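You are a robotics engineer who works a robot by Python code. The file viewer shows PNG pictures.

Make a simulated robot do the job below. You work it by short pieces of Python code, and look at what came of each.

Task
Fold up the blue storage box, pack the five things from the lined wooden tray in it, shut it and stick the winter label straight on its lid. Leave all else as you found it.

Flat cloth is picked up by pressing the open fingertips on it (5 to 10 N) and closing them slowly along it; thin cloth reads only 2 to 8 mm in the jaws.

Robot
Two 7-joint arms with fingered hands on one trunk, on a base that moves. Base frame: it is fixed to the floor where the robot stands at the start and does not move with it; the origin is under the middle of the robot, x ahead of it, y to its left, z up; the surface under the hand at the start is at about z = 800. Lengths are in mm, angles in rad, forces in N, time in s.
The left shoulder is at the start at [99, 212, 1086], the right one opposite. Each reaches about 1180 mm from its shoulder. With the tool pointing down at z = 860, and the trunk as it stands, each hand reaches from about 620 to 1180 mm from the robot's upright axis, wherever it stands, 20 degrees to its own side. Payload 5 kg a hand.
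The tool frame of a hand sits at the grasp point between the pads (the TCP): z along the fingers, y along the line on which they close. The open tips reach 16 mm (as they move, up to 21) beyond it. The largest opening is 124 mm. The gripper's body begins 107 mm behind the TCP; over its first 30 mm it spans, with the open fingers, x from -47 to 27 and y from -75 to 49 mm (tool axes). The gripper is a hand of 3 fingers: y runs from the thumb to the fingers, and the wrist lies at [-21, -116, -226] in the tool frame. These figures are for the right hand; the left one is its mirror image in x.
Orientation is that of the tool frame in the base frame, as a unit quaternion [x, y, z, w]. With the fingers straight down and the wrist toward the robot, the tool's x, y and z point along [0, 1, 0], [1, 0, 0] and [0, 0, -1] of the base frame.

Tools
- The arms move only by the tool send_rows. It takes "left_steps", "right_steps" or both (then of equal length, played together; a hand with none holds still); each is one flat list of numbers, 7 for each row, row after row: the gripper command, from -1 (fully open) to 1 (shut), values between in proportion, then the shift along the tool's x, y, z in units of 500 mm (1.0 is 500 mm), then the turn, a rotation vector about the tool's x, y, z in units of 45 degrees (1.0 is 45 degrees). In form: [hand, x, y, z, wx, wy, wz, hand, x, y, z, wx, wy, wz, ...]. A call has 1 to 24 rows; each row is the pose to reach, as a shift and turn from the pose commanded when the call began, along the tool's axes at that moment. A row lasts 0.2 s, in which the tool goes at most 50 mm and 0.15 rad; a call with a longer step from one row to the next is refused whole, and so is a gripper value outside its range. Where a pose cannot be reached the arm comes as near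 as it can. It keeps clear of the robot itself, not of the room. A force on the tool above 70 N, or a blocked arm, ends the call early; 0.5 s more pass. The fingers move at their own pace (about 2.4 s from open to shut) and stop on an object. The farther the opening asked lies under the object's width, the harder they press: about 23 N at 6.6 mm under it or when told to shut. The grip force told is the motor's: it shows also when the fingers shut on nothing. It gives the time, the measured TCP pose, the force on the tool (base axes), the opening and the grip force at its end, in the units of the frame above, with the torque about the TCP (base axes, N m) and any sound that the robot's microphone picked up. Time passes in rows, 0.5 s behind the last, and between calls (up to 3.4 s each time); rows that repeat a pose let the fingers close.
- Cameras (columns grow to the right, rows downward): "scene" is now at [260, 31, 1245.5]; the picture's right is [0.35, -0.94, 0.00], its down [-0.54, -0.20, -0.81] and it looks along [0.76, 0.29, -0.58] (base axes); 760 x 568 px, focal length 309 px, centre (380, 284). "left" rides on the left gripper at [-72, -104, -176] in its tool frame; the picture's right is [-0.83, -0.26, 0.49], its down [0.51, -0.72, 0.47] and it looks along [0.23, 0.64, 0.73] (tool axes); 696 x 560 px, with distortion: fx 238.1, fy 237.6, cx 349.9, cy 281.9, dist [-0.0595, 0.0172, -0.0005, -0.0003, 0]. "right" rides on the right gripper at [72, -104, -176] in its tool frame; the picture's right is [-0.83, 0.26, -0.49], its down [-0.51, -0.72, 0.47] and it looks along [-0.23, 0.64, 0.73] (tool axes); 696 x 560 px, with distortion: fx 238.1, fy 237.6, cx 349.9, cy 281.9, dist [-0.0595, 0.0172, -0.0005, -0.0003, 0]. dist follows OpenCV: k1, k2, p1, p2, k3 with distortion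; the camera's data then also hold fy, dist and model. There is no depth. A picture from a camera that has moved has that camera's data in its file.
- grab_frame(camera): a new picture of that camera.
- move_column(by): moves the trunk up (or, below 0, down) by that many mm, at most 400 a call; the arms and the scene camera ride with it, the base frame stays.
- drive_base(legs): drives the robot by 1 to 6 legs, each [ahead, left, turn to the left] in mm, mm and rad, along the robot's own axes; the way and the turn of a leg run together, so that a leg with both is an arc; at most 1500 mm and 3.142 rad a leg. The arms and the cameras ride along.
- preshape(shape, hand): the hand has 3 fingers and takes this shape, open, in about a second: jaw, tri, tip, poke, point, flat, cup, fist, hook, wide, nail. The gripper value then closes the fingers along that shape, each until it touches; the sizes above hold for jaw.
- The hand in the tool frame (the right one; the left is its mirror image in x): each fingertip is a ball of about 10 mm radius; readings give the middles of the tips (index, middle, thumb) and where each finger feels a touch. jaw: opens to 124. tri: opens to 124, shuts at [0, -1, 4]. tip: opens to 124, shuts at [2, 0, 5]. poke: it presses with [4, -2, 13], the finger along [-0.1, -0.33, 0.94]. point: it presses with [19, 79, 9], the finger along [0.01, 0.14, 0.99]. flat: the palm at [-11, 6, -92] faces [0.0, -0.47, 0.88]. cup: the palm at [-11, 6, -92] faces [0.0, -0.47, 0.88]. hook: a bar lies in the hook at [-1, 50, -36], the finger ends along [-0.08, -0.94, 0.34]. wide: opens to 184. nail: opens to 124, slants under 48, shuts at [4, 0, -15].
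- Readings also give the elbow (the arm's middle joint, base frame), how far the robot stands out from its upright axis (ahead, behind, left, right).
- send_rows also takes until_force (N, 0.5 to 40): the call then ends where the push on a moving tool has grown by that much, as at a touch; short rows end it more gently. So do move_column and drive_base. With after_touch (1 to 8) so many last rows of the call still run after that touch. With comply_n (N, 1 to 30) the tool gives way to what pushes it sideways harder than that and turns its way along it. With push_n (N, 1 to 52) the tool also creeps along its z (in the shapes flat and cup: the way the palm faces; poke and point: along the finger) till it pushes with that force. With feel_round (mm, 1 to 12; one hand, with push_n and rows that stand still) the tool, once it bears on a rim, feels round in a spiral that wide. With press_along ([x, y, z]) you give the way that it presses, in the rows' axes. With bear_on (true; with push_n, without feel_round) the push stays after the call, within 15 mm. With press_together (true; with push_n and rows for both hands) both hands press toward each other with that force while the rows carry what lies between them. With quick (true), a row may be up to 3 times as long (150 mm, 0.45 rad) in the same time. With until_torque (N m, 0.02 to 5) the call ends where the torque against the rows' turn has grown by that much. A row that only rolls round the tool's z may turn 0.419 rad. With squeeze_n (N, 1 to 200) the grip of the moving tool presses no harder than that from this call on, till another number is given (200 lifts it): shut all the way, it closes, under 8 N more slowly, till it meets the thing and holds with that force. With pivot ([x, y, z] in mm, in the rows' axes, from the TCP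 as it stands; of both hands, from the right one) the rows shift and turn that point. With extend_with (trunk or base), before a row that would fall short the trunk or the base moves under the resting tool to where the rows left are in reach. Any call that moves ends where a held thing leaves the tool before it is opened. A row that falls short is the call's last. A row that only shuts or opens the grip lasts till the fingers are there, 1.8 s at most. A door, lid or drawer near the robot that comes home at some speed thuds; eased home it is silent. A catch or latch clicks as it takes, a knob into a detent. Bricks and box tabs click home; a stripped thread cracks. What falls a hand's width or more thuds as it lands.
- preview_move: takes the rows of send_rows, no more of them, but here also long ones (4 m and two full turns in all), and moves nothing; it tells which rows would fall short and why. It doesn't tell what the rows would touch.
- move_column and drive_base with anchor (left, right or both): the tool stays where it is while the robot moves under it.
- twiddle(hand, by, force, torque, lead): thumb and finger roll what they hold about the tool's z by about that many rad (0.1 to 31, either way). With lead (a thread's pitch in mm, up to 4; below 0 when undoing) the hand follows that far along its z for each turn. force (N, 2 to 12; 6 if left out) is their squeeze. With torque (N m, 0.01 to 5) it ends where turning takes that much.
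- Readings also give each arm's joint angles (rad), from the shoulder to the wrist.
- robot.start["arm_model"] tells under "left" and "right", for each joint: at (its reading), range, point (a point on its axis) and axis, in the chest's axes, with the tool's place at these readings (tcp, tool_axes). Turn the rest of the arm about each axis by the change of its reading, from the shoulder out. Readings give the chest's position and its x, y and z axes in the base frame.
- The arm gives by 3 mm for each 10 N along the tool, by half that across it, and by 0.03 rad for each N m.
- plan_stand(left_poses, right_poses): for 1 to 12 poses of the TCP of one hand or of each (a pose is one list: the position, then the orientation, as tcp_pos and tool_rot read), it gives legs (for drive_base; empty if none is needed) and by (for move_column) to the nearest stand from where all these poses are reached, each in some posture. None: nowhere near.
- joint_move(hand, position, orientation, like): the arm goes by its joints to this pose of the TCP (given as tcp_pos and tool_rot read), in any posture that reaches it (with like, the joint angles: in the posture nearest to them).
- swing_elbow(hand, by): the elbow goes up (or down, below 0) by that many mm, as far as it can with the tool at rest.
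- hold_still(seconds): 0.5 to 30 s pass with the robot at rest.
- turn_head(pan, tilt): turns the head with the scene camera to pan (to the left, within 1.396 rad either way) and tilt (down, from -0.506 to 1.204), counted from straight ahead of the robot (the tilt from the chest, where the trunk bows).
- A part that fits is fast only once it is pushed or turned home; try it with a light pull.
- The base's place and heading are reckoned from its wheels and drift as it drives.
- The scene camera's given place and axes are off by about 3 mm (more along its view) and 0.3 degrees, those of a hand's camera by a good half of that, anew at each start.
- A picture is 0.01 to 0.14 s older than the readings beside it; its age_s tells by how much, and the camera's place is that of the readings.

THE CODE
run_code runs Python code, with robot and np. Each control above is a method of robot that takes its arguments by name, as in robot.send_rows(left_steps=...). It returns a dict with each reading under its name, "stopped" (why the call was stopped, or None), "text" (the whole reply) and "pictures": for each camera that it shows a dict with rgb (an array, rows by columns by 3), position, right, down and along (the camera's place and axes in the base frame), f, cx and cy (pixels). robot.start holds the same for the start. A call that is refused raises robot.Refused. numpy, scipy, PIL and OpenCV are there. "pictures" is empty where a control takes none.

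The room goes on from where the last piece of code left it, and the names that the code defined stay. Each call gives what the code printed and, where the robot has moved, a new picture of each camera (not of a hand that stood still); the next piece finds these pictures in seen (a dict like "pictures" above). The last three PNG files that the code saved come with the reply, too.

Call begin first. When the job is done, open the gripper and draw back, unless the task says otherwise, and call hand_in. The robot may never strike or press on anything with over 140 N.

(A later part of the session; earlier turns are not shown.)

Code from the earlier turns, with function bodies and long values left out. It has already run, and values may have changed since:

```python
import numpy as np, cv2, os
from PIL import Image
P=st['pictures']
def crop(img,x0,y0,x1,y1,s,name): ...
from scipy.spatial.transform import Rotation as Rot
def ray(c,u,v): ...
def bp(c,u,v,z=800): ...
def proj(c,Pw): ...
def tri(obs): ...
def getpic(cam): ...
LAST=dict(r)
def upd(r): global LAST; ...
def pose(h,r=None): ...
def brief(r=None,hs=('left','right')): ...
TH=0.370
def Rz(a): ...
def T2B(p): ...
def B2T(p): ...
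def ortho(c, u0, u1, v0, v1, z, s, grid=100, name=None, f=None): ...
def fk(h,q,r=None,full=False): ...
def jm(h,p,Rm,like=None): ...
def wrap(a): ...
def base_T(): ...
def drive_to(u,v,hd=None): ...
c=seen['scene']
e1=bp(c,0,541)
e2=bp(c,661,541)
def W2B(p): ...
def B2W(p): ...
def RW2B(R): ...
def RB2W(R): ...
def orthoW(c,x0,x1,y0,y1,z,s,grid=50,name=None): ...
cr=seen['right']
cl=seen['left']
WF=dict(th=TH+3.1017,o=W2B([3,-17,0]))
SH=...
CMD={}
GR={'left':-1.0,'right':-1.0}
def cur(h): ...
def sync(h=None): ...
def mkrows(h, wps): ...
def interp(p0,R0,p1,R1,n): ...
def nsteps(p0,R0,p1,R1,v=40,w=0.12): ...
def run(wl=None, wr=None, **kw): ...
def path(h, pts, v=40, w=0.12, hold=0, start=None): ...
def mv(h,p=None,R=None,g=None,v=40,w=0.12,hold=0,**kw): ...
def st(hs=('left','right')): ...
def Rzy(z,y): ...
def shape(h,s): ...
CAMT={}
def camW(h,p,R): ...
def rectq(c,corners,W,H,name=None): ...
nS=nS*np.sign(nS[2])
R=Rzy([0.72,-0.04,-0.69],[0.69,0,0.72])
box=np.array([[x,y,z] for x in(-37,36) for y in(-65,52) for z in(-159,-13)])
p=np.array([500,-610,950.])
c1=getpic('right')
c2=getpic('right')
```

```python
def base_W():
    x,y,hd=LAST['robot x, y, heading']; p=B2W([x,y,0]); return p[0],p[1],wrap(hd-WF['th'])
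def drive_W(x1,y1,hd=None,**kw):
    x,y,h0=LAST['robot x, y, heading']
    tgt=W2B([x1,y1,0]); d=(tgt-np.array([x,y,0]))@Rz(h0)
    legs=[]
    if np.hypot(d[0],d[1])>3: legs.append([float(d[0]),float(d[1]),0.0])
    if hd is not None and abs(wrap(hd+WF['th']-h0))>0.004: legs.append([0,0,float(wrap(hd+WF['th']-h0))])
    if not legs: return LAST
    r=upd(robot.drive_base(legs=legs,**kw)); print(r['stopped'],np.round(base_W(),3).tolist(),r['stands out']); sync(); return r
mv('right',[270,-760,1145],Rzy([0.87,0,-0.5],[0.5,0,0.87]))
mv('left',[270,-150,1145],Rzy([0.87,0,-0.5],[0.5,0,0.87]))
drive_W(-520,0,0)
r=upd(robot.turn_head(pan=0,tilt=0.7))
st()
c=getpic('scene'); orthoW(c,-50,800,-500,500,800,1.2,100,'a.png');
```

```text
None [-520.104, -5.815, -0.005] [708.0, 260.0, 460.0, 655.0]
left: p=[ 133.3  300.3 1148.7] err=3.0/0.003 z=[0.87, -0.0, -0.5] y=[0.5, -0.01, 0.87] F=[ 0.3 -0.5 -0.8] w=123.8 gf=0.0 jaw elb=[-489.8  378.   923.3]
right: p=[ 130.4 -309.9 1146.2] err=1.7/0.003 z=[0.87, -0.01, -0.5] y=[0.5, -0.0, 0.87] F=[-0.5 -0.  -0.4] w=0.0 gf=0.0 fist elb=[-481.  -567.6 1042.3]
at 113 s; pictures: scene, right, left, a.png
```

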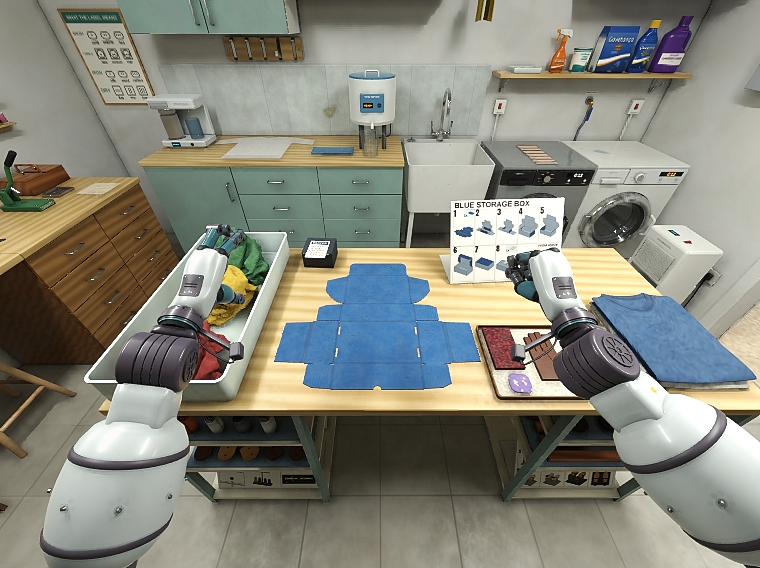

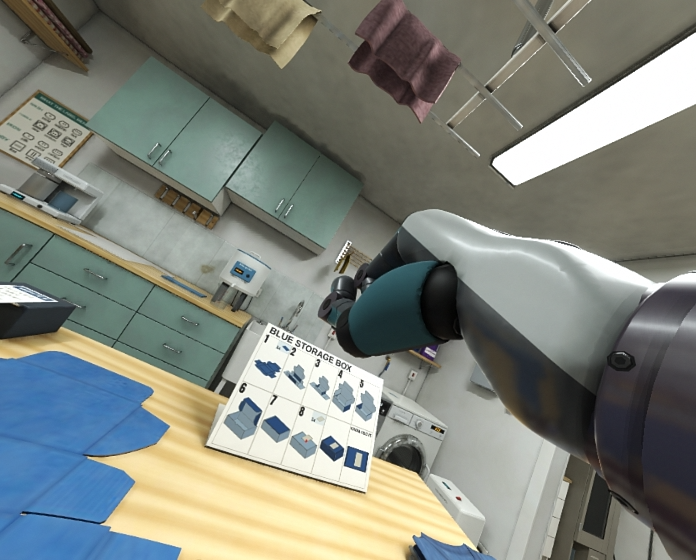

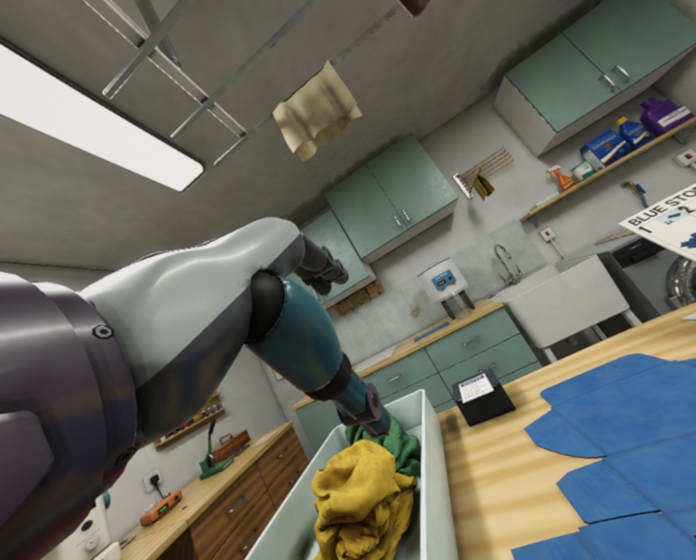

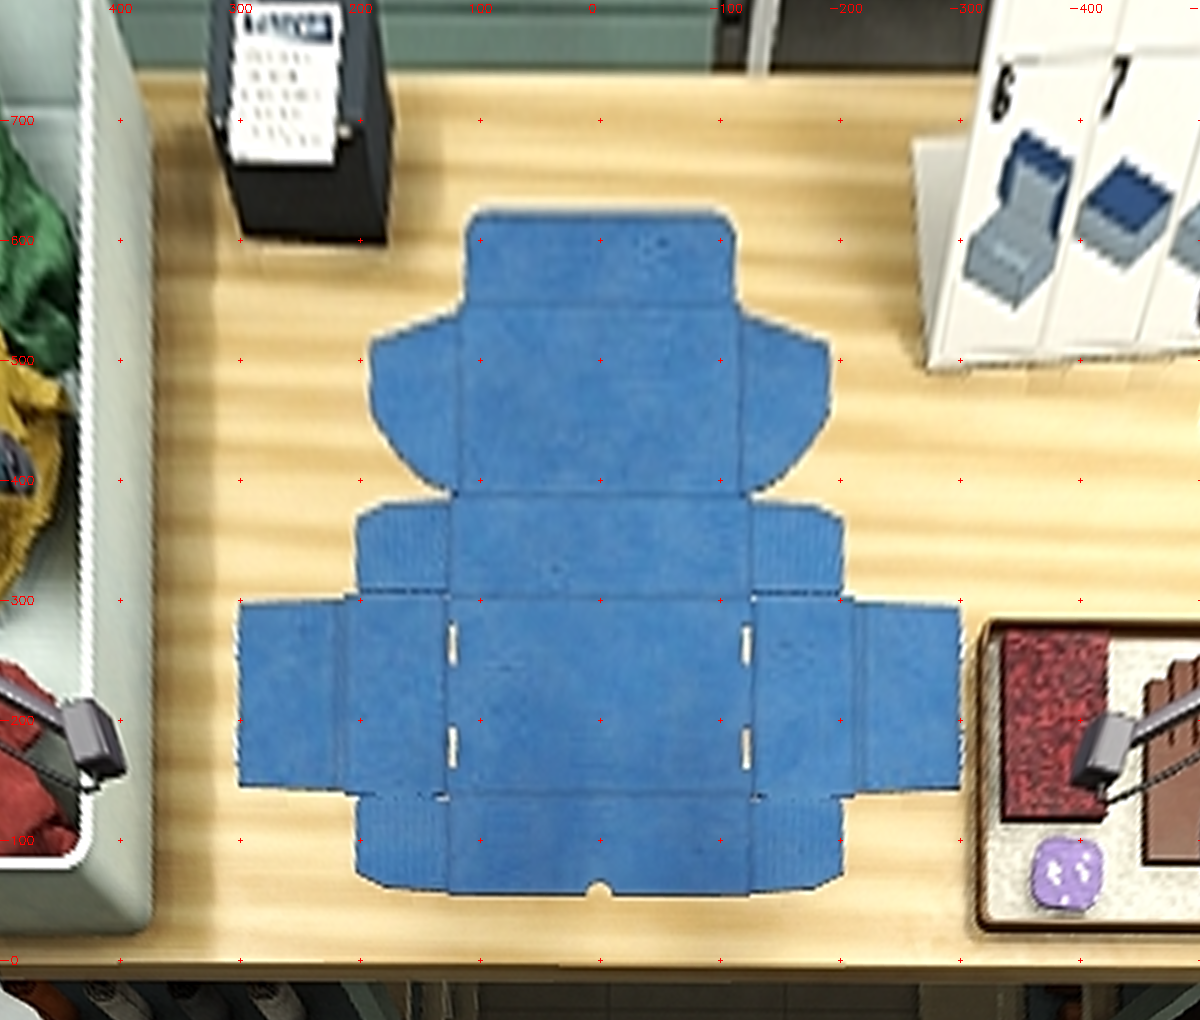

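```python
DOWN=Rzy([0,0,-1],[1,0,0])
def Rx(a): return Rot.from_rotvec([a,0,0]).as_matrix()
def Ry(a): return Rot.from_rotvec([0,a,0]).as_matrix()
R=Ry(0.3)@DOWN
mv('right',[170,-200,960],R); st(['right']); c1=getpic('right')
orthoW(c1,20,420,-320,60,802,3,50,'a.png')
mv('right',[170,-60,960],R); st(['right']); c2=getpic('right')
orthoW(c2,20,420,-60,320,802,3,50,'b.png')
mv('right',[420,-160,960],R); st(['right']); c3=getpic('right')
orthoW(c3,330,660,-220,220,802,3,50,'c.png');
```

```text
right: p=[ 171.  -197.8  956.9] err=3.9/0.006 z=[-0.3, 0.0, -0.95] y=[0.95, 0.0, -0.3] F=[-0.8 -0.6  0.1] w=0.0 gf=0.2 fist elb=[-218.9 -472.1 1089.1]
right: p=[171.2 -57.1 958.9] err=3.4/0.002 z=[-0.3, -0.0, -0.96] y=[0.96, 0.0, -0.3] F=[-0.3 -0.1 -0.4] w=0.0 gf=0.1 fist elb=[-172.  -378.1 1078.6]
right: p=[ 419.2 -159.6  957.9] err=2.3/0.010 z=[-0.3, 0.0, -0.95] y=[0.95, 0.0, -0.3] F=[-0.3  0.2  0.3] w=0.0 gf=0.1 fist elb=[ -57.4 -263.8 1220.6]
at 119 s; pictures: scene, right, a.png, b.png, c.png
```

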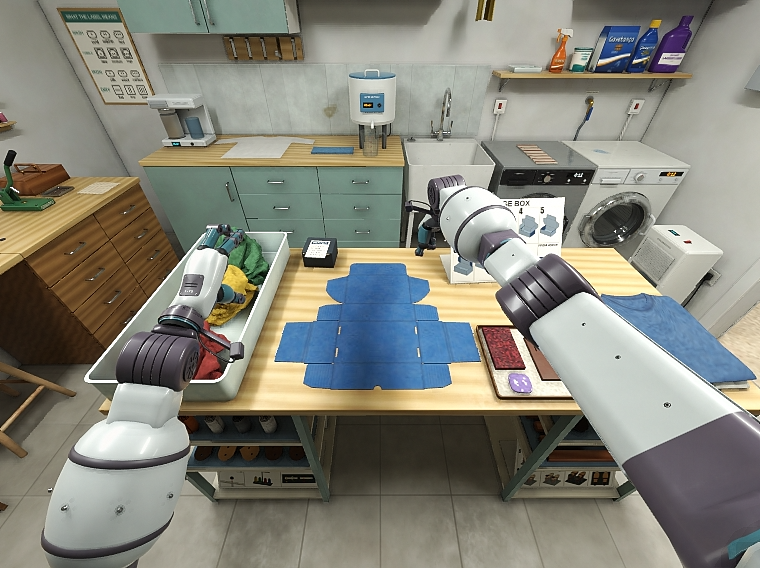

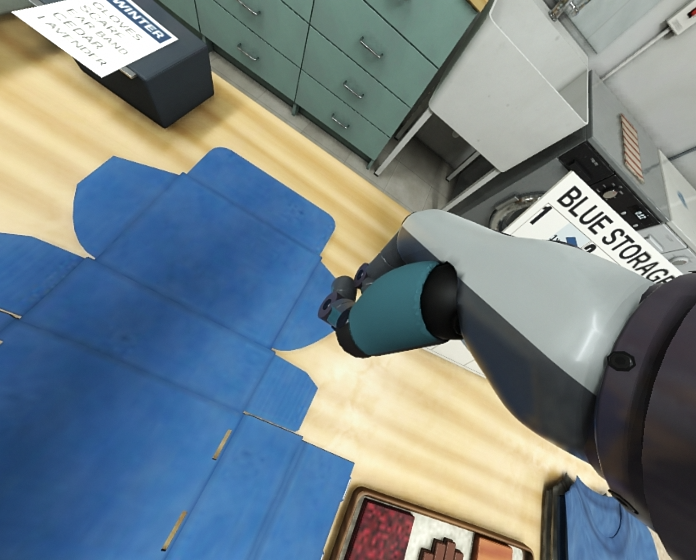

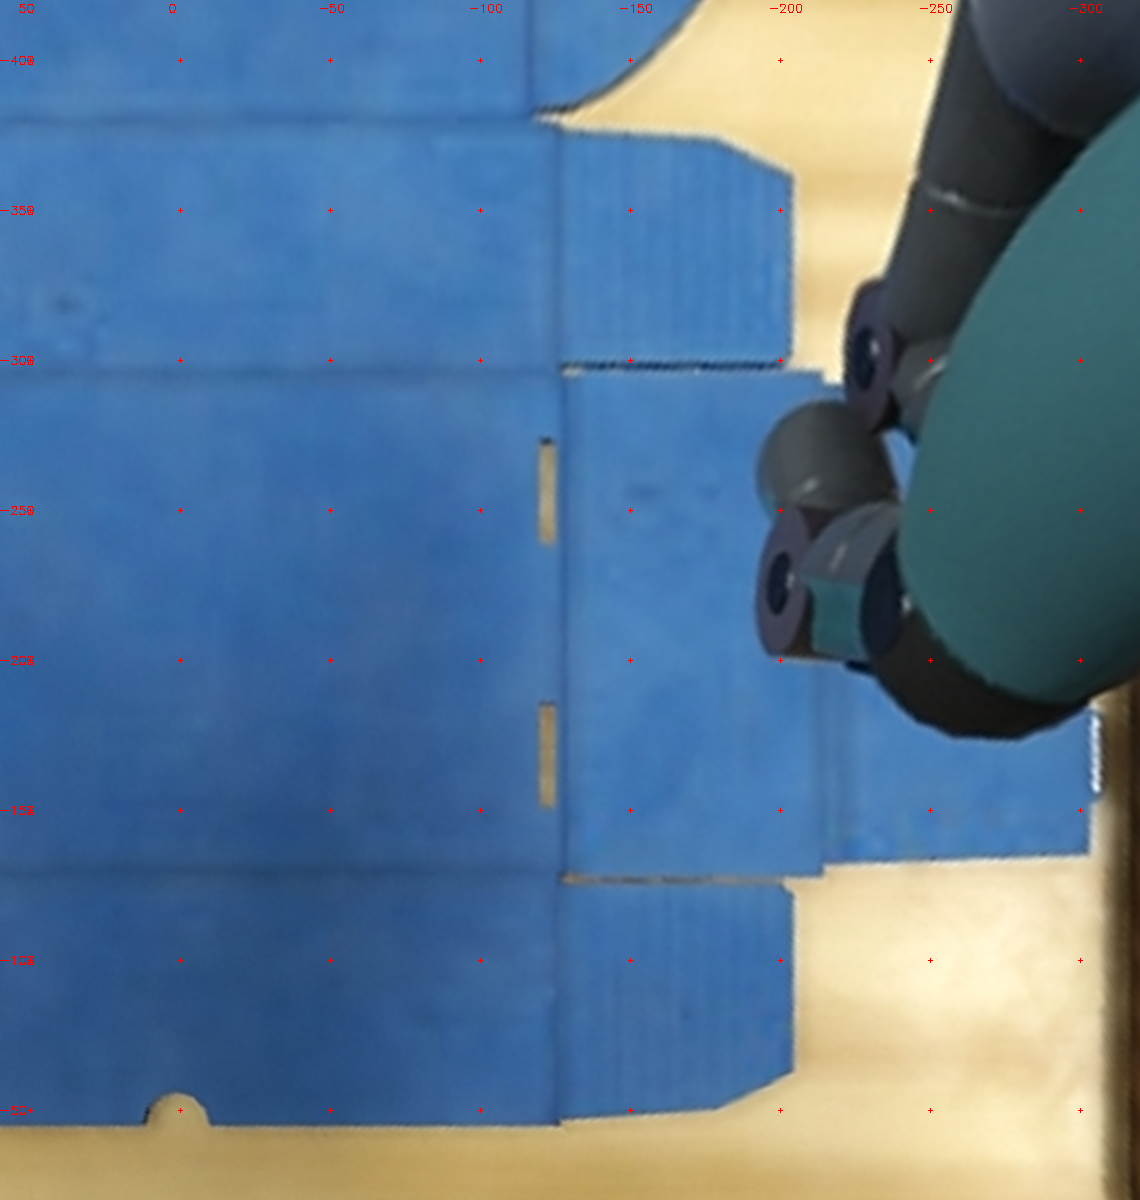

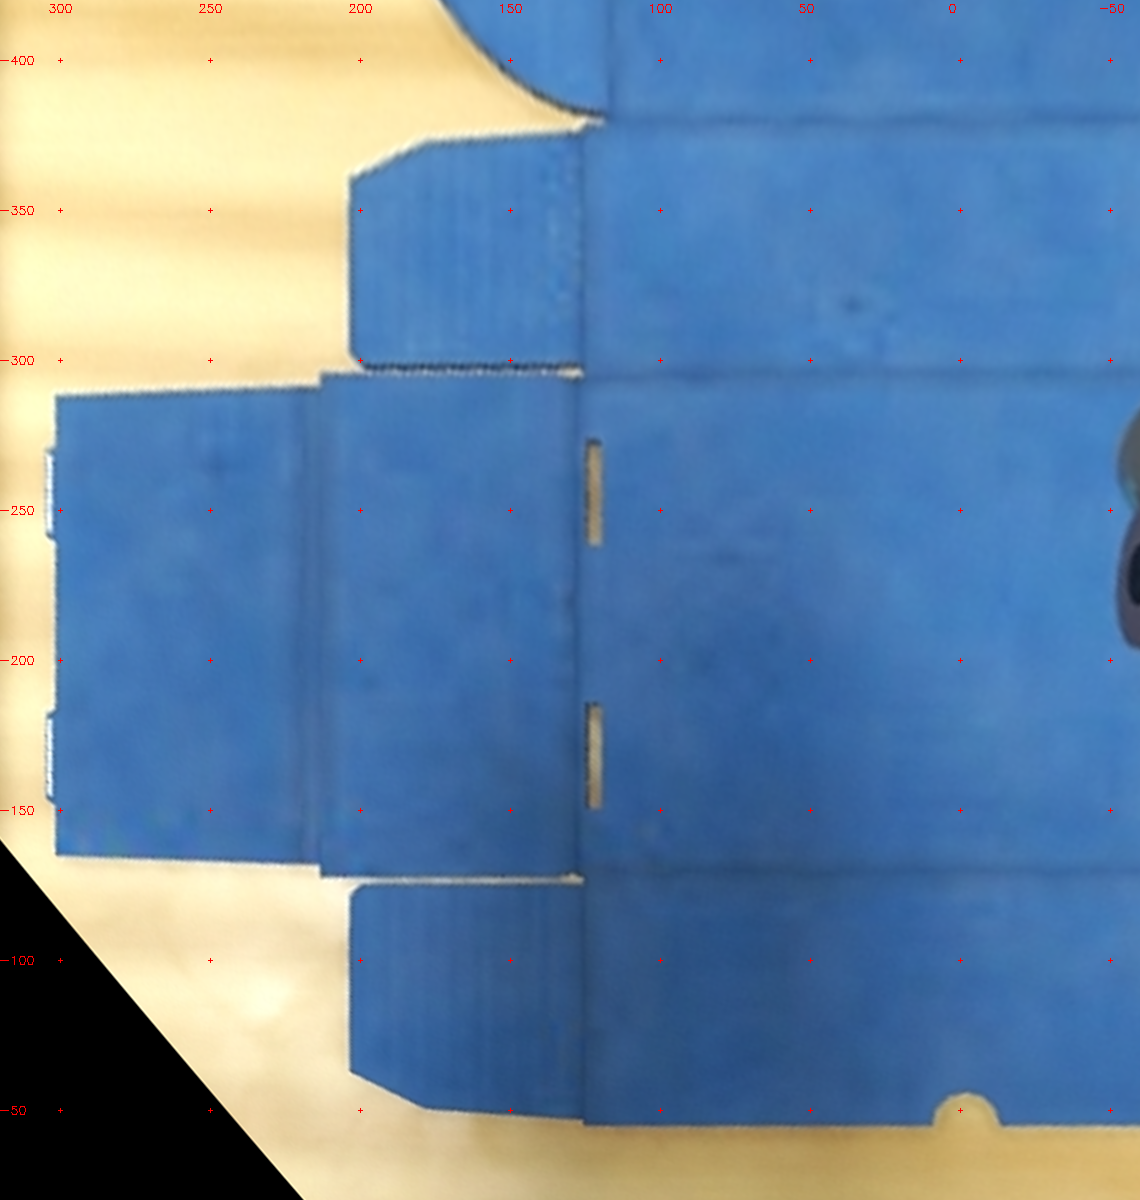

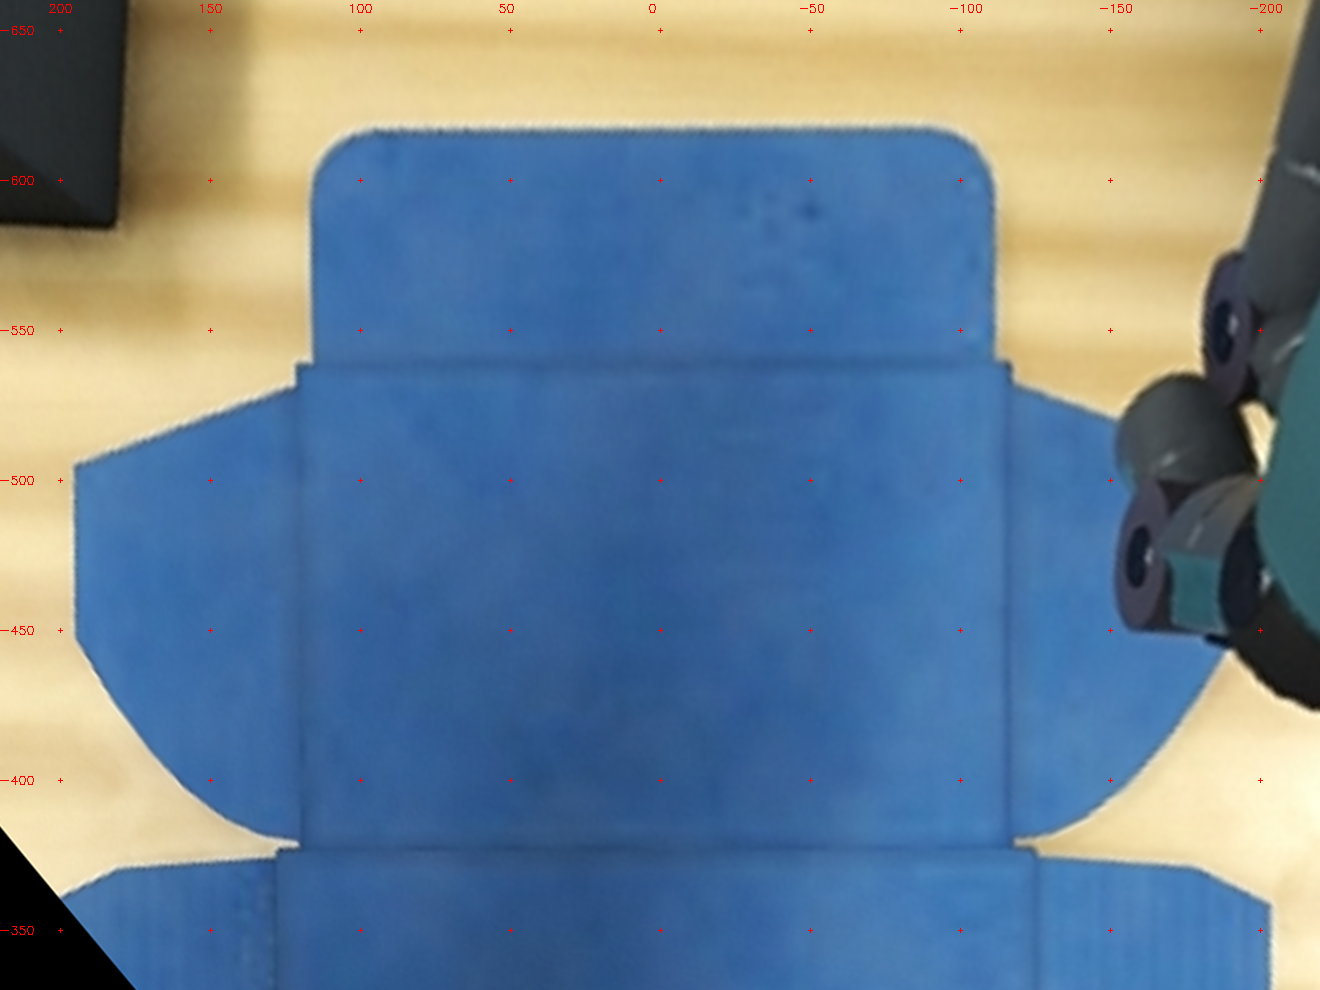

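```python
mv('right',[200,-200,1150],DOWN)
R=Rzy([0,1,0],[0.54,0,0.84])
c=getpic('scene'); print(B2W(c['position']))
pp=np.array([-90,40,1310.])
mv('right',[50,-50,1280],Rzy([0.6,0.8,-0.2],[0.3,0,0.95]))
mv('right',pp,R); st(['right'])
upd(robot.turn_head(pan=0,tilt=0.45))
def handview(h,c,s=2.5,xoff=0):
    p,R=cur(h)
    zz=np.arange(-260,40,1/s); yy=np.arange(150,-130,-1/s)
    Y,Z=np.meshgrid(yy,zz[::-1],indexing='ij')
    pts=p+np.stack([np.full(Y.size,xoff),Y.ravel(),Z.ravel()],1)@R.T
    uv=proj(c,W2B(pts)).astype(np.float32).reshape(*Y.shape,2)
    im=np.ascontiguousarray(cv2.remap(c['rgb'],uv[...,0],uv[...,1],cv2.INTER_CUBIC))
    for z in range(-240,40,20):
        for y in range(-120,150,20):
            cv2.drawMarker(im,(int((40-z)*s),int((150-y)*s)),(255,0,0) if (y or z) else (255,255,0),cv2.MARKER_CROSS,4 if (y%100 or z%100) else 12,1)
    return im
ims=[]
for s_,g in [('jaw',-1),('jaw',1),('poke',-1),('point',-1)]:
    if LAST['right_shape']!=s_: shape('right',s_)
    if g!=-1: mv('right',g=g,hold=10)
    ims.append(handview('right',getpic('scene'))); print(s_,g,LAST['right_fingertips'])
Image.fromarray(np.vstack([np.hstack(ims[:2]),np.hstack(ims[2:])])).save('a.png')
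```

```text
[-397.1   -5.9 1549.8]
right: p=[ -89.6   37.  1310.5] err=3.0/0.002 z=[-0.0, 1.0, -0.0] y=[0.54, 0.0, 0.84] F=[ 0.2 -0.3  0. ] w=0.0 gf=0.0 fist elb=[-344.9 -557.6 1082.9]
jaw -1 [[9.1, 68.0, 5.3], [-14.7, 66.9, 5.0], [2.1, -68.8, 3.5]]
jaw 1 [[12.4, 2.9, 4.1], [-15.1, 2.3, 2.7], [0.5, -5.4, 2.4]]
poke -1 [[2.9, 11.2, 7.7], [-13.0, -3.7, -51.5], [51.9, 45.3, -38.1]]
point -1 [[19.1, 80.5, -1.6], [-14.5, -9.0, -65.9], [22.6, 40.4, -33.2]]
at 139 s; pictures: scene, right, a.png
```

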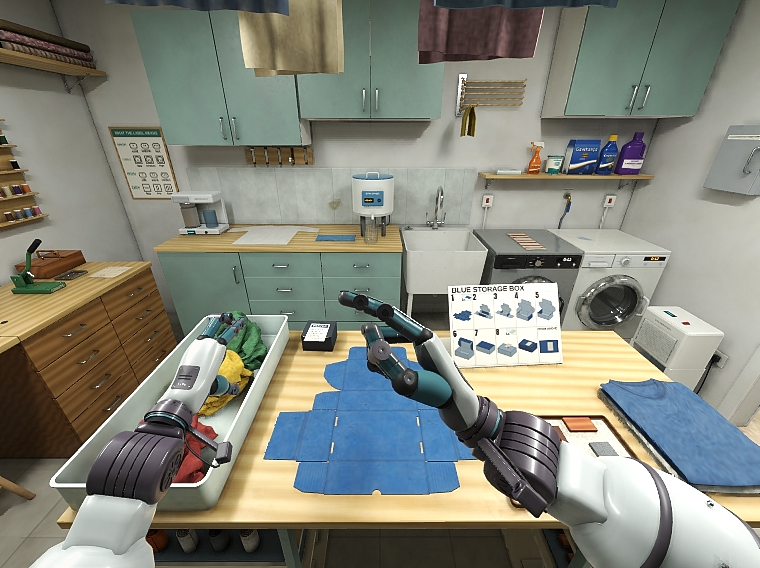

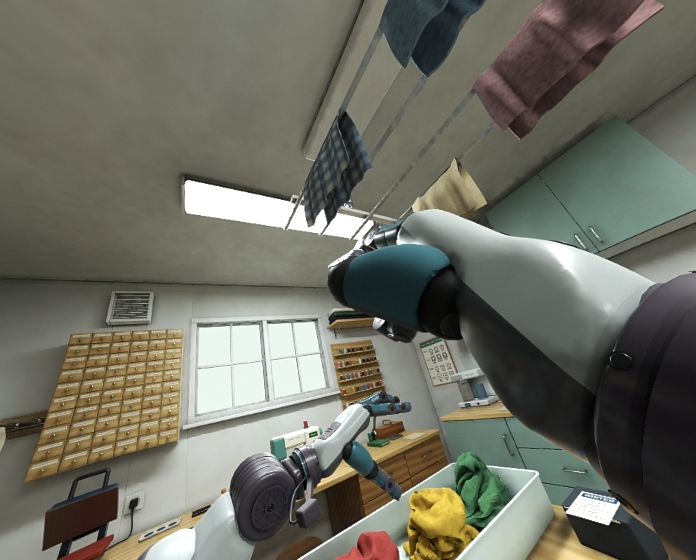

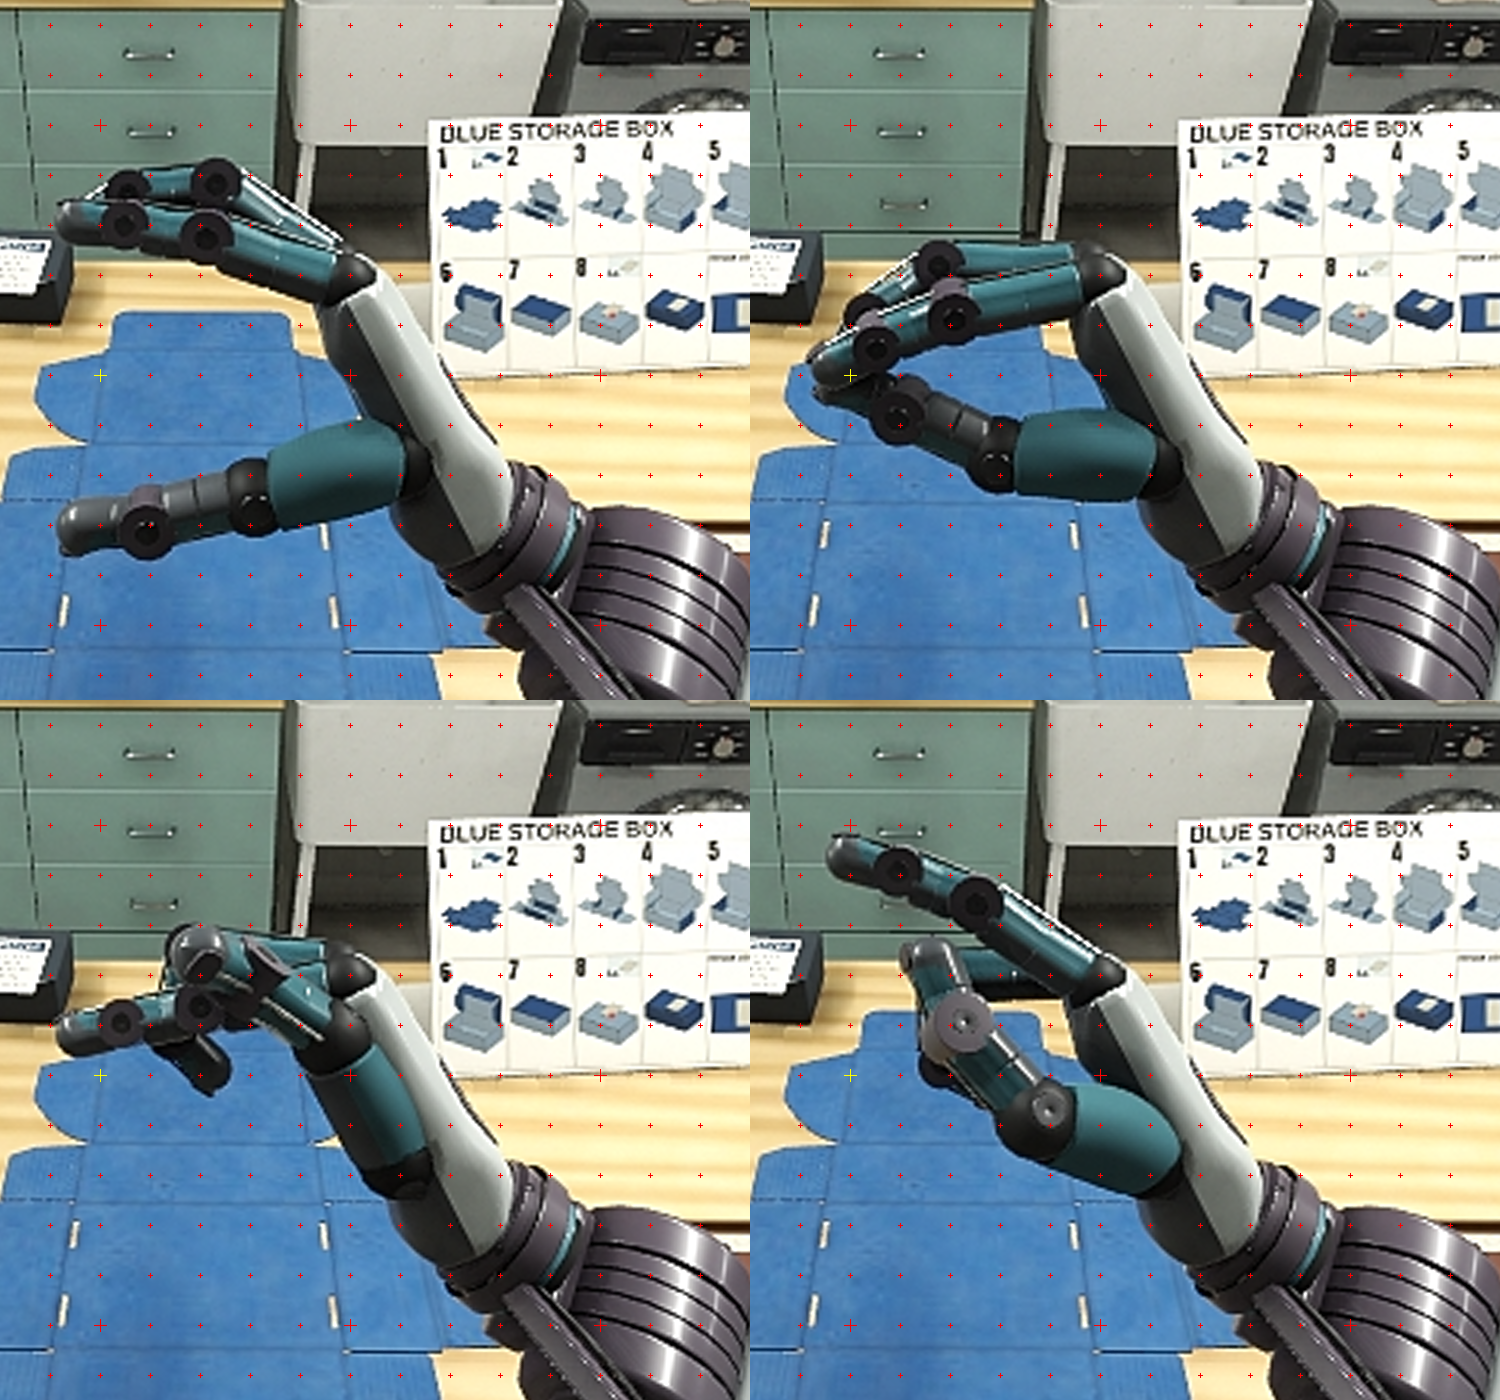

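```python
ims=[];big=[]
for s_,g in [('nail',-1),('nail',0.0),('nail',0.3),('nail',0.5),('nail',0.7),('nail',1),('flat',-1),('tip',1)]:
    if LAST['right_shape']!=s_: shape('right',s_); upd(robot.hold_still(seconds=1))
    if g!=-1: mv('right',g=g,hold=10)
    c=getpic('scene')
    ims.append(handview('right',c,2)); big.append(handview('right',c,6)[330:1280,:700]); print(s_,g,LAST['right_fingertips'],LAST['right_grip_width'])
Image.fromarray(np.vstack([np.hstack(ims[:3]),np.hstack(ims[3:6]),np.hstack([ims[6],ims[7],ims[7]*0])])).save('a.png')
Image.fromarray(np.hstack([big[2],big[4]])).save('b.png')
```

```text
nail -1 [[-0.2, 68.8, 3.9], [-12.2, -3.8, -56.5], [0.4, -72.1, 2.2]] 117.1
nail 0.0 [[1.7, 40.1, -3.5], [-12.2, -3.8, -56.5], [1.1, -41.7, -4.3]] 61.8
nail 0.3 [[3.2, 31.6, -14.3], [-12.2, -3.8, -56.5], [2.7, -32.6, -17.1]] 43.3
nail 0.5 [[5.2, 25.6, -13.8], [-12.2, -3.8, -56.5], [3.4, -25.4, -17.4]] 30.4
nail 0.7 [[5.2, 18.7, -14.7], [-13.6, -3.8, -55.5], [3.7, -20.5, -16.8]] 19.3
nail 1 [[7.7, 5.9, -14.0], [-13.8, -3.2, -70.8], [3.0, -8.9, -17.1]] 0.0
flat -1 [[16.0, 117.5, -29.4], [-15.0, 129.9, -23.8], [51.7, 69.9, -57.7]] 118.9
tip 1 [[0.7, 37.8, 5.1], [-13.5, -4.0, -55.7], [0.0, -27.0, 3.8]] 46.1
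at 170 s; pictures: scene, right, a.png, b.png
```

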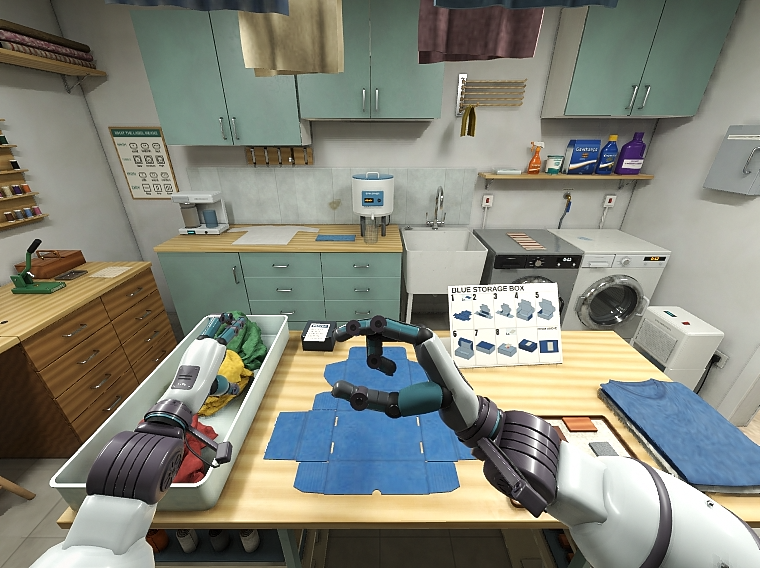

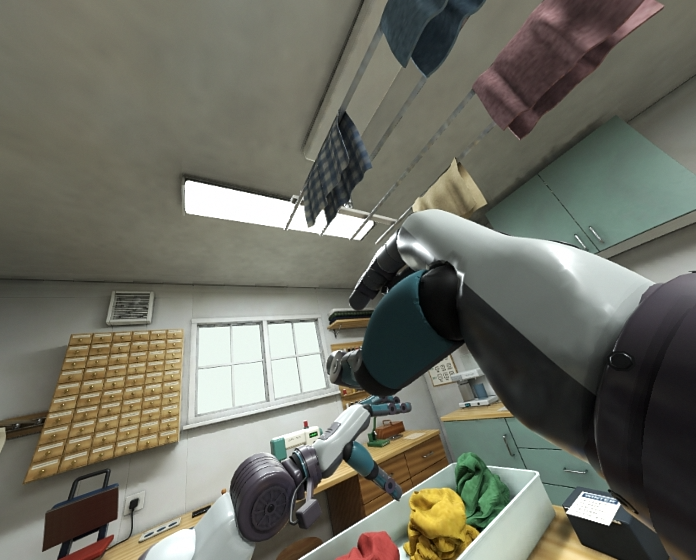

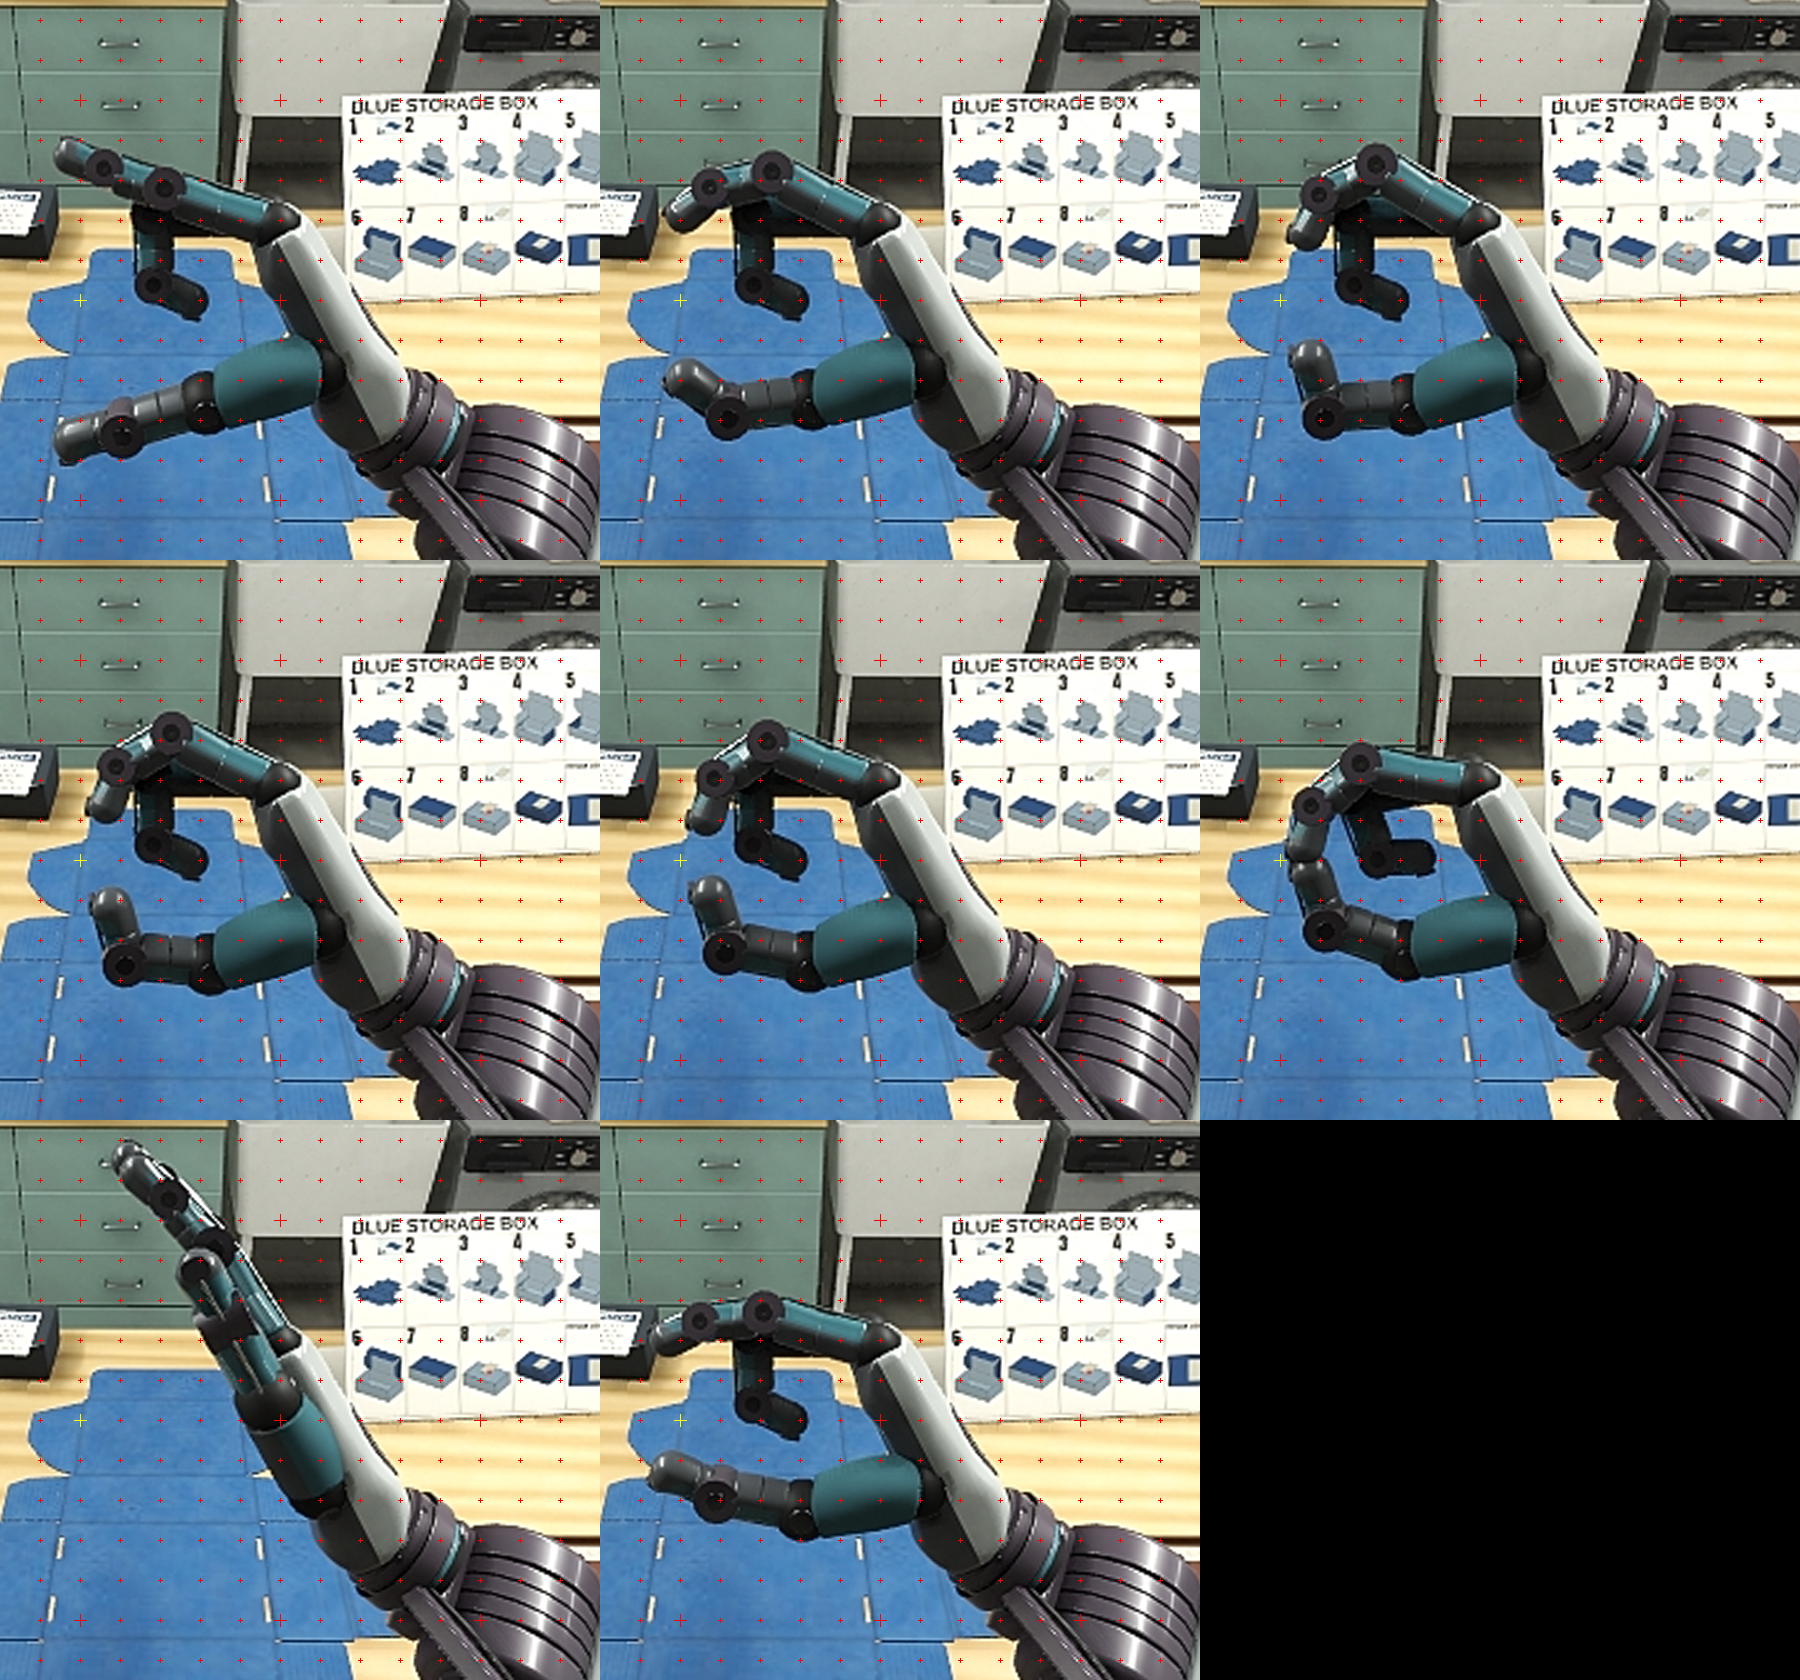

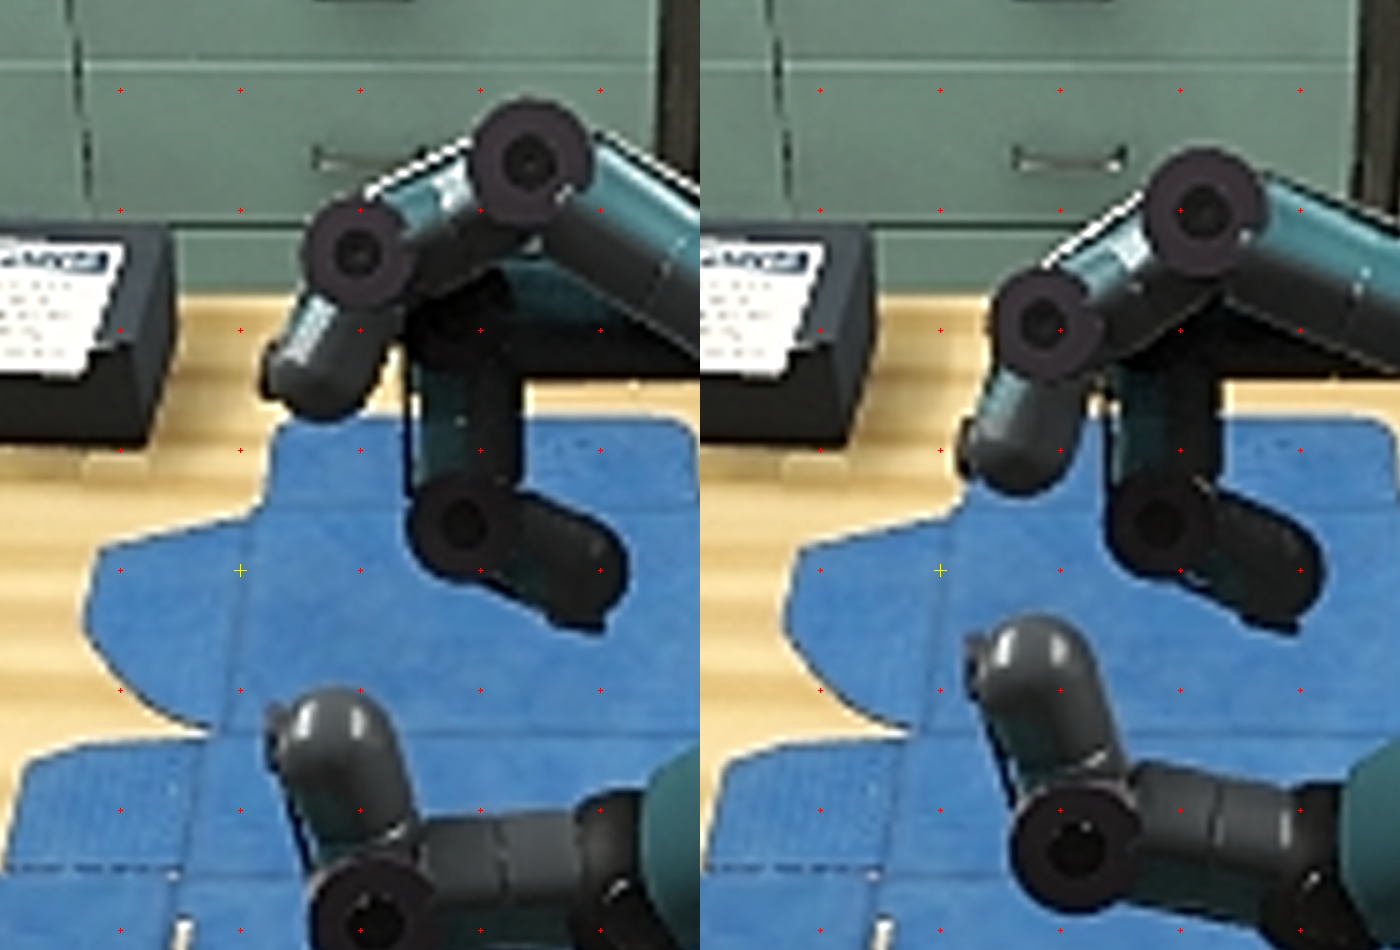

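```python
def tips(h,r=None):
    r=r or LAST
    p,R=pose(h,r); p=B2W(p); R=RB2W(R.as_matrix())
    return p+np.array(r[h+'_fingertips'])@R.T
def FW(h): return np.array(LAST[h+'_ft_force'])@Rz(WF['th'])
mv('right',[50,-100,1250],Rzy([0.6,0.6,-0.5],[0.5,0,0.85]),g=-1)
mv('right',[200,-230,1000],DOWN)
shape('right','poke'); upd(robot.hold_still(seconds=2))
upd(robot.turn_head(pan=0,tilt=0.7))
def touch(h,xy,z0=835,z1=800,F=2.0,R=None):
    R=CMD[h][1] if R is None else R
    ft=np.array(LAST[h+'_fingertips'][0])
    off=R@ft
    mv(h,np.array([xy[0],xy[1],z0])-off,R)
    mv(h,np.array([xy[0],xy[1],z1])-off,R,v=2,until_force=F)
    r=upd(robot.hold_still(seconds=0.5))
    print(tips(h)[0],FW(h),LAST[h+'_fingertips'][0]); t=r['text']
    mv(h,np.array([xy[0],xy[1],z0])-off,R)
    return t
t=touch('right',(340,-240)); print(t)
t=touch('right',(340,-160))
t=touch('right',(210,-60))
t=touch('right',(25,-100))
```

```text
STOP: stopped in row 15 (right hand): the force on the tool changed by as much as was asked; the commanded pose now lies on the row's line, as far along as the tool got
[ 339.6 -240.7  810.5] [ 0.9 -0.1  0.2] [4.4, 0.4, 4.2]
time_s: 187.3
left_tcp_pos: [1132.7, 289.0, 1146.3]
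left_tool_rot: [0.702, -0.507, -0.29, 0.407]
left_ft_force: [0.4, -0.3, 0.1]
left_mean force: [-0.19, -0.02, -0.3]
left_torque: [0.01, -0.02, 0.03]
left_grip_width: 123.8
left_grip_force: 0.1
left_shape: jaw
left_fingertips: [[-9.0, 70.4, 4.0], [16.2, 71.9, 4.7], [0.0, -71.5, 1.3]]
left_joint angles: [0.117, 0.356, 0.108, 2.257, 0.103, -0.536, 0.274]
left_elbow: [1750.3, 419.8, 922.3]
right_tcp_pos: [762.5, 738.1, 814.7]
right_tool_rot: [0.815, -0.579, 0.001, 0.0]
right_ft_force: [-0.9, -0.2, 0.2]
right_mean force: [-0.18, 0.01, 0.54]
right_torque: [0.0, 0.02, -0.01]
right_grip_width: 0.0
right_grip_force: 0.1
right_shape: poke
right_fingertips: [[4.4, 0.4, 4.2], [-13.7, -4.0, -57.8], [9.1, -4.4, -49.7]]
right_touch: [[8.2, 5.9, 15.4], -, -]
right_joint angles: [0.894, 0.45, -0.719, 1.166, 0.49, -0.983, 0.452]
right_elbow: [1219.4, 1062.3, 1063.1]
trunk travel left (down, up): [-555.0, 9.0]
robot x, y, heading: [1652.9, 790.5, -2.816]
stands out: [916.0, 260.0, 460.0, 493.0]
chest position: [1661.6, 794.5, 1375.6]
chest axes: [[-0.9365, -0.3145, -0.1552], [0.3183, -0.948, 0.0], [-0.1471, -0.0494, 0.9879]]
head pan, tilt: [0.002, 0.7]
STOP: stopped in row 13 (right hand): the force on the tool changed by as much as was asked; the commanded pose now lies on the row's line, as far along as the tool got
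[ 339.8 -159.8  814.8] [-0.9 -0.7  0.3] [4.4, 0.4, 4.2]
STOP: stopped in row 13 (right hand): the force on the tool changed by as much as was asked; the commanded pose now lies on the row's line, as far along as the tool got
[210.3 -60.3 814.1] [ 0.2 -0.1  0.3] [4.4, 0.4, 4.2]
STOP: stopped in row 13 (right hand): the force on the tool changed by as much as was asked; the commanded pose now lies on the row's line, as far along as the tool got
[ 26.8 -99.6 810.6] [-0.2  0.5  0.8] [4.4, 0.4, 4.2]
at 205 s; pictures: scene, right
```

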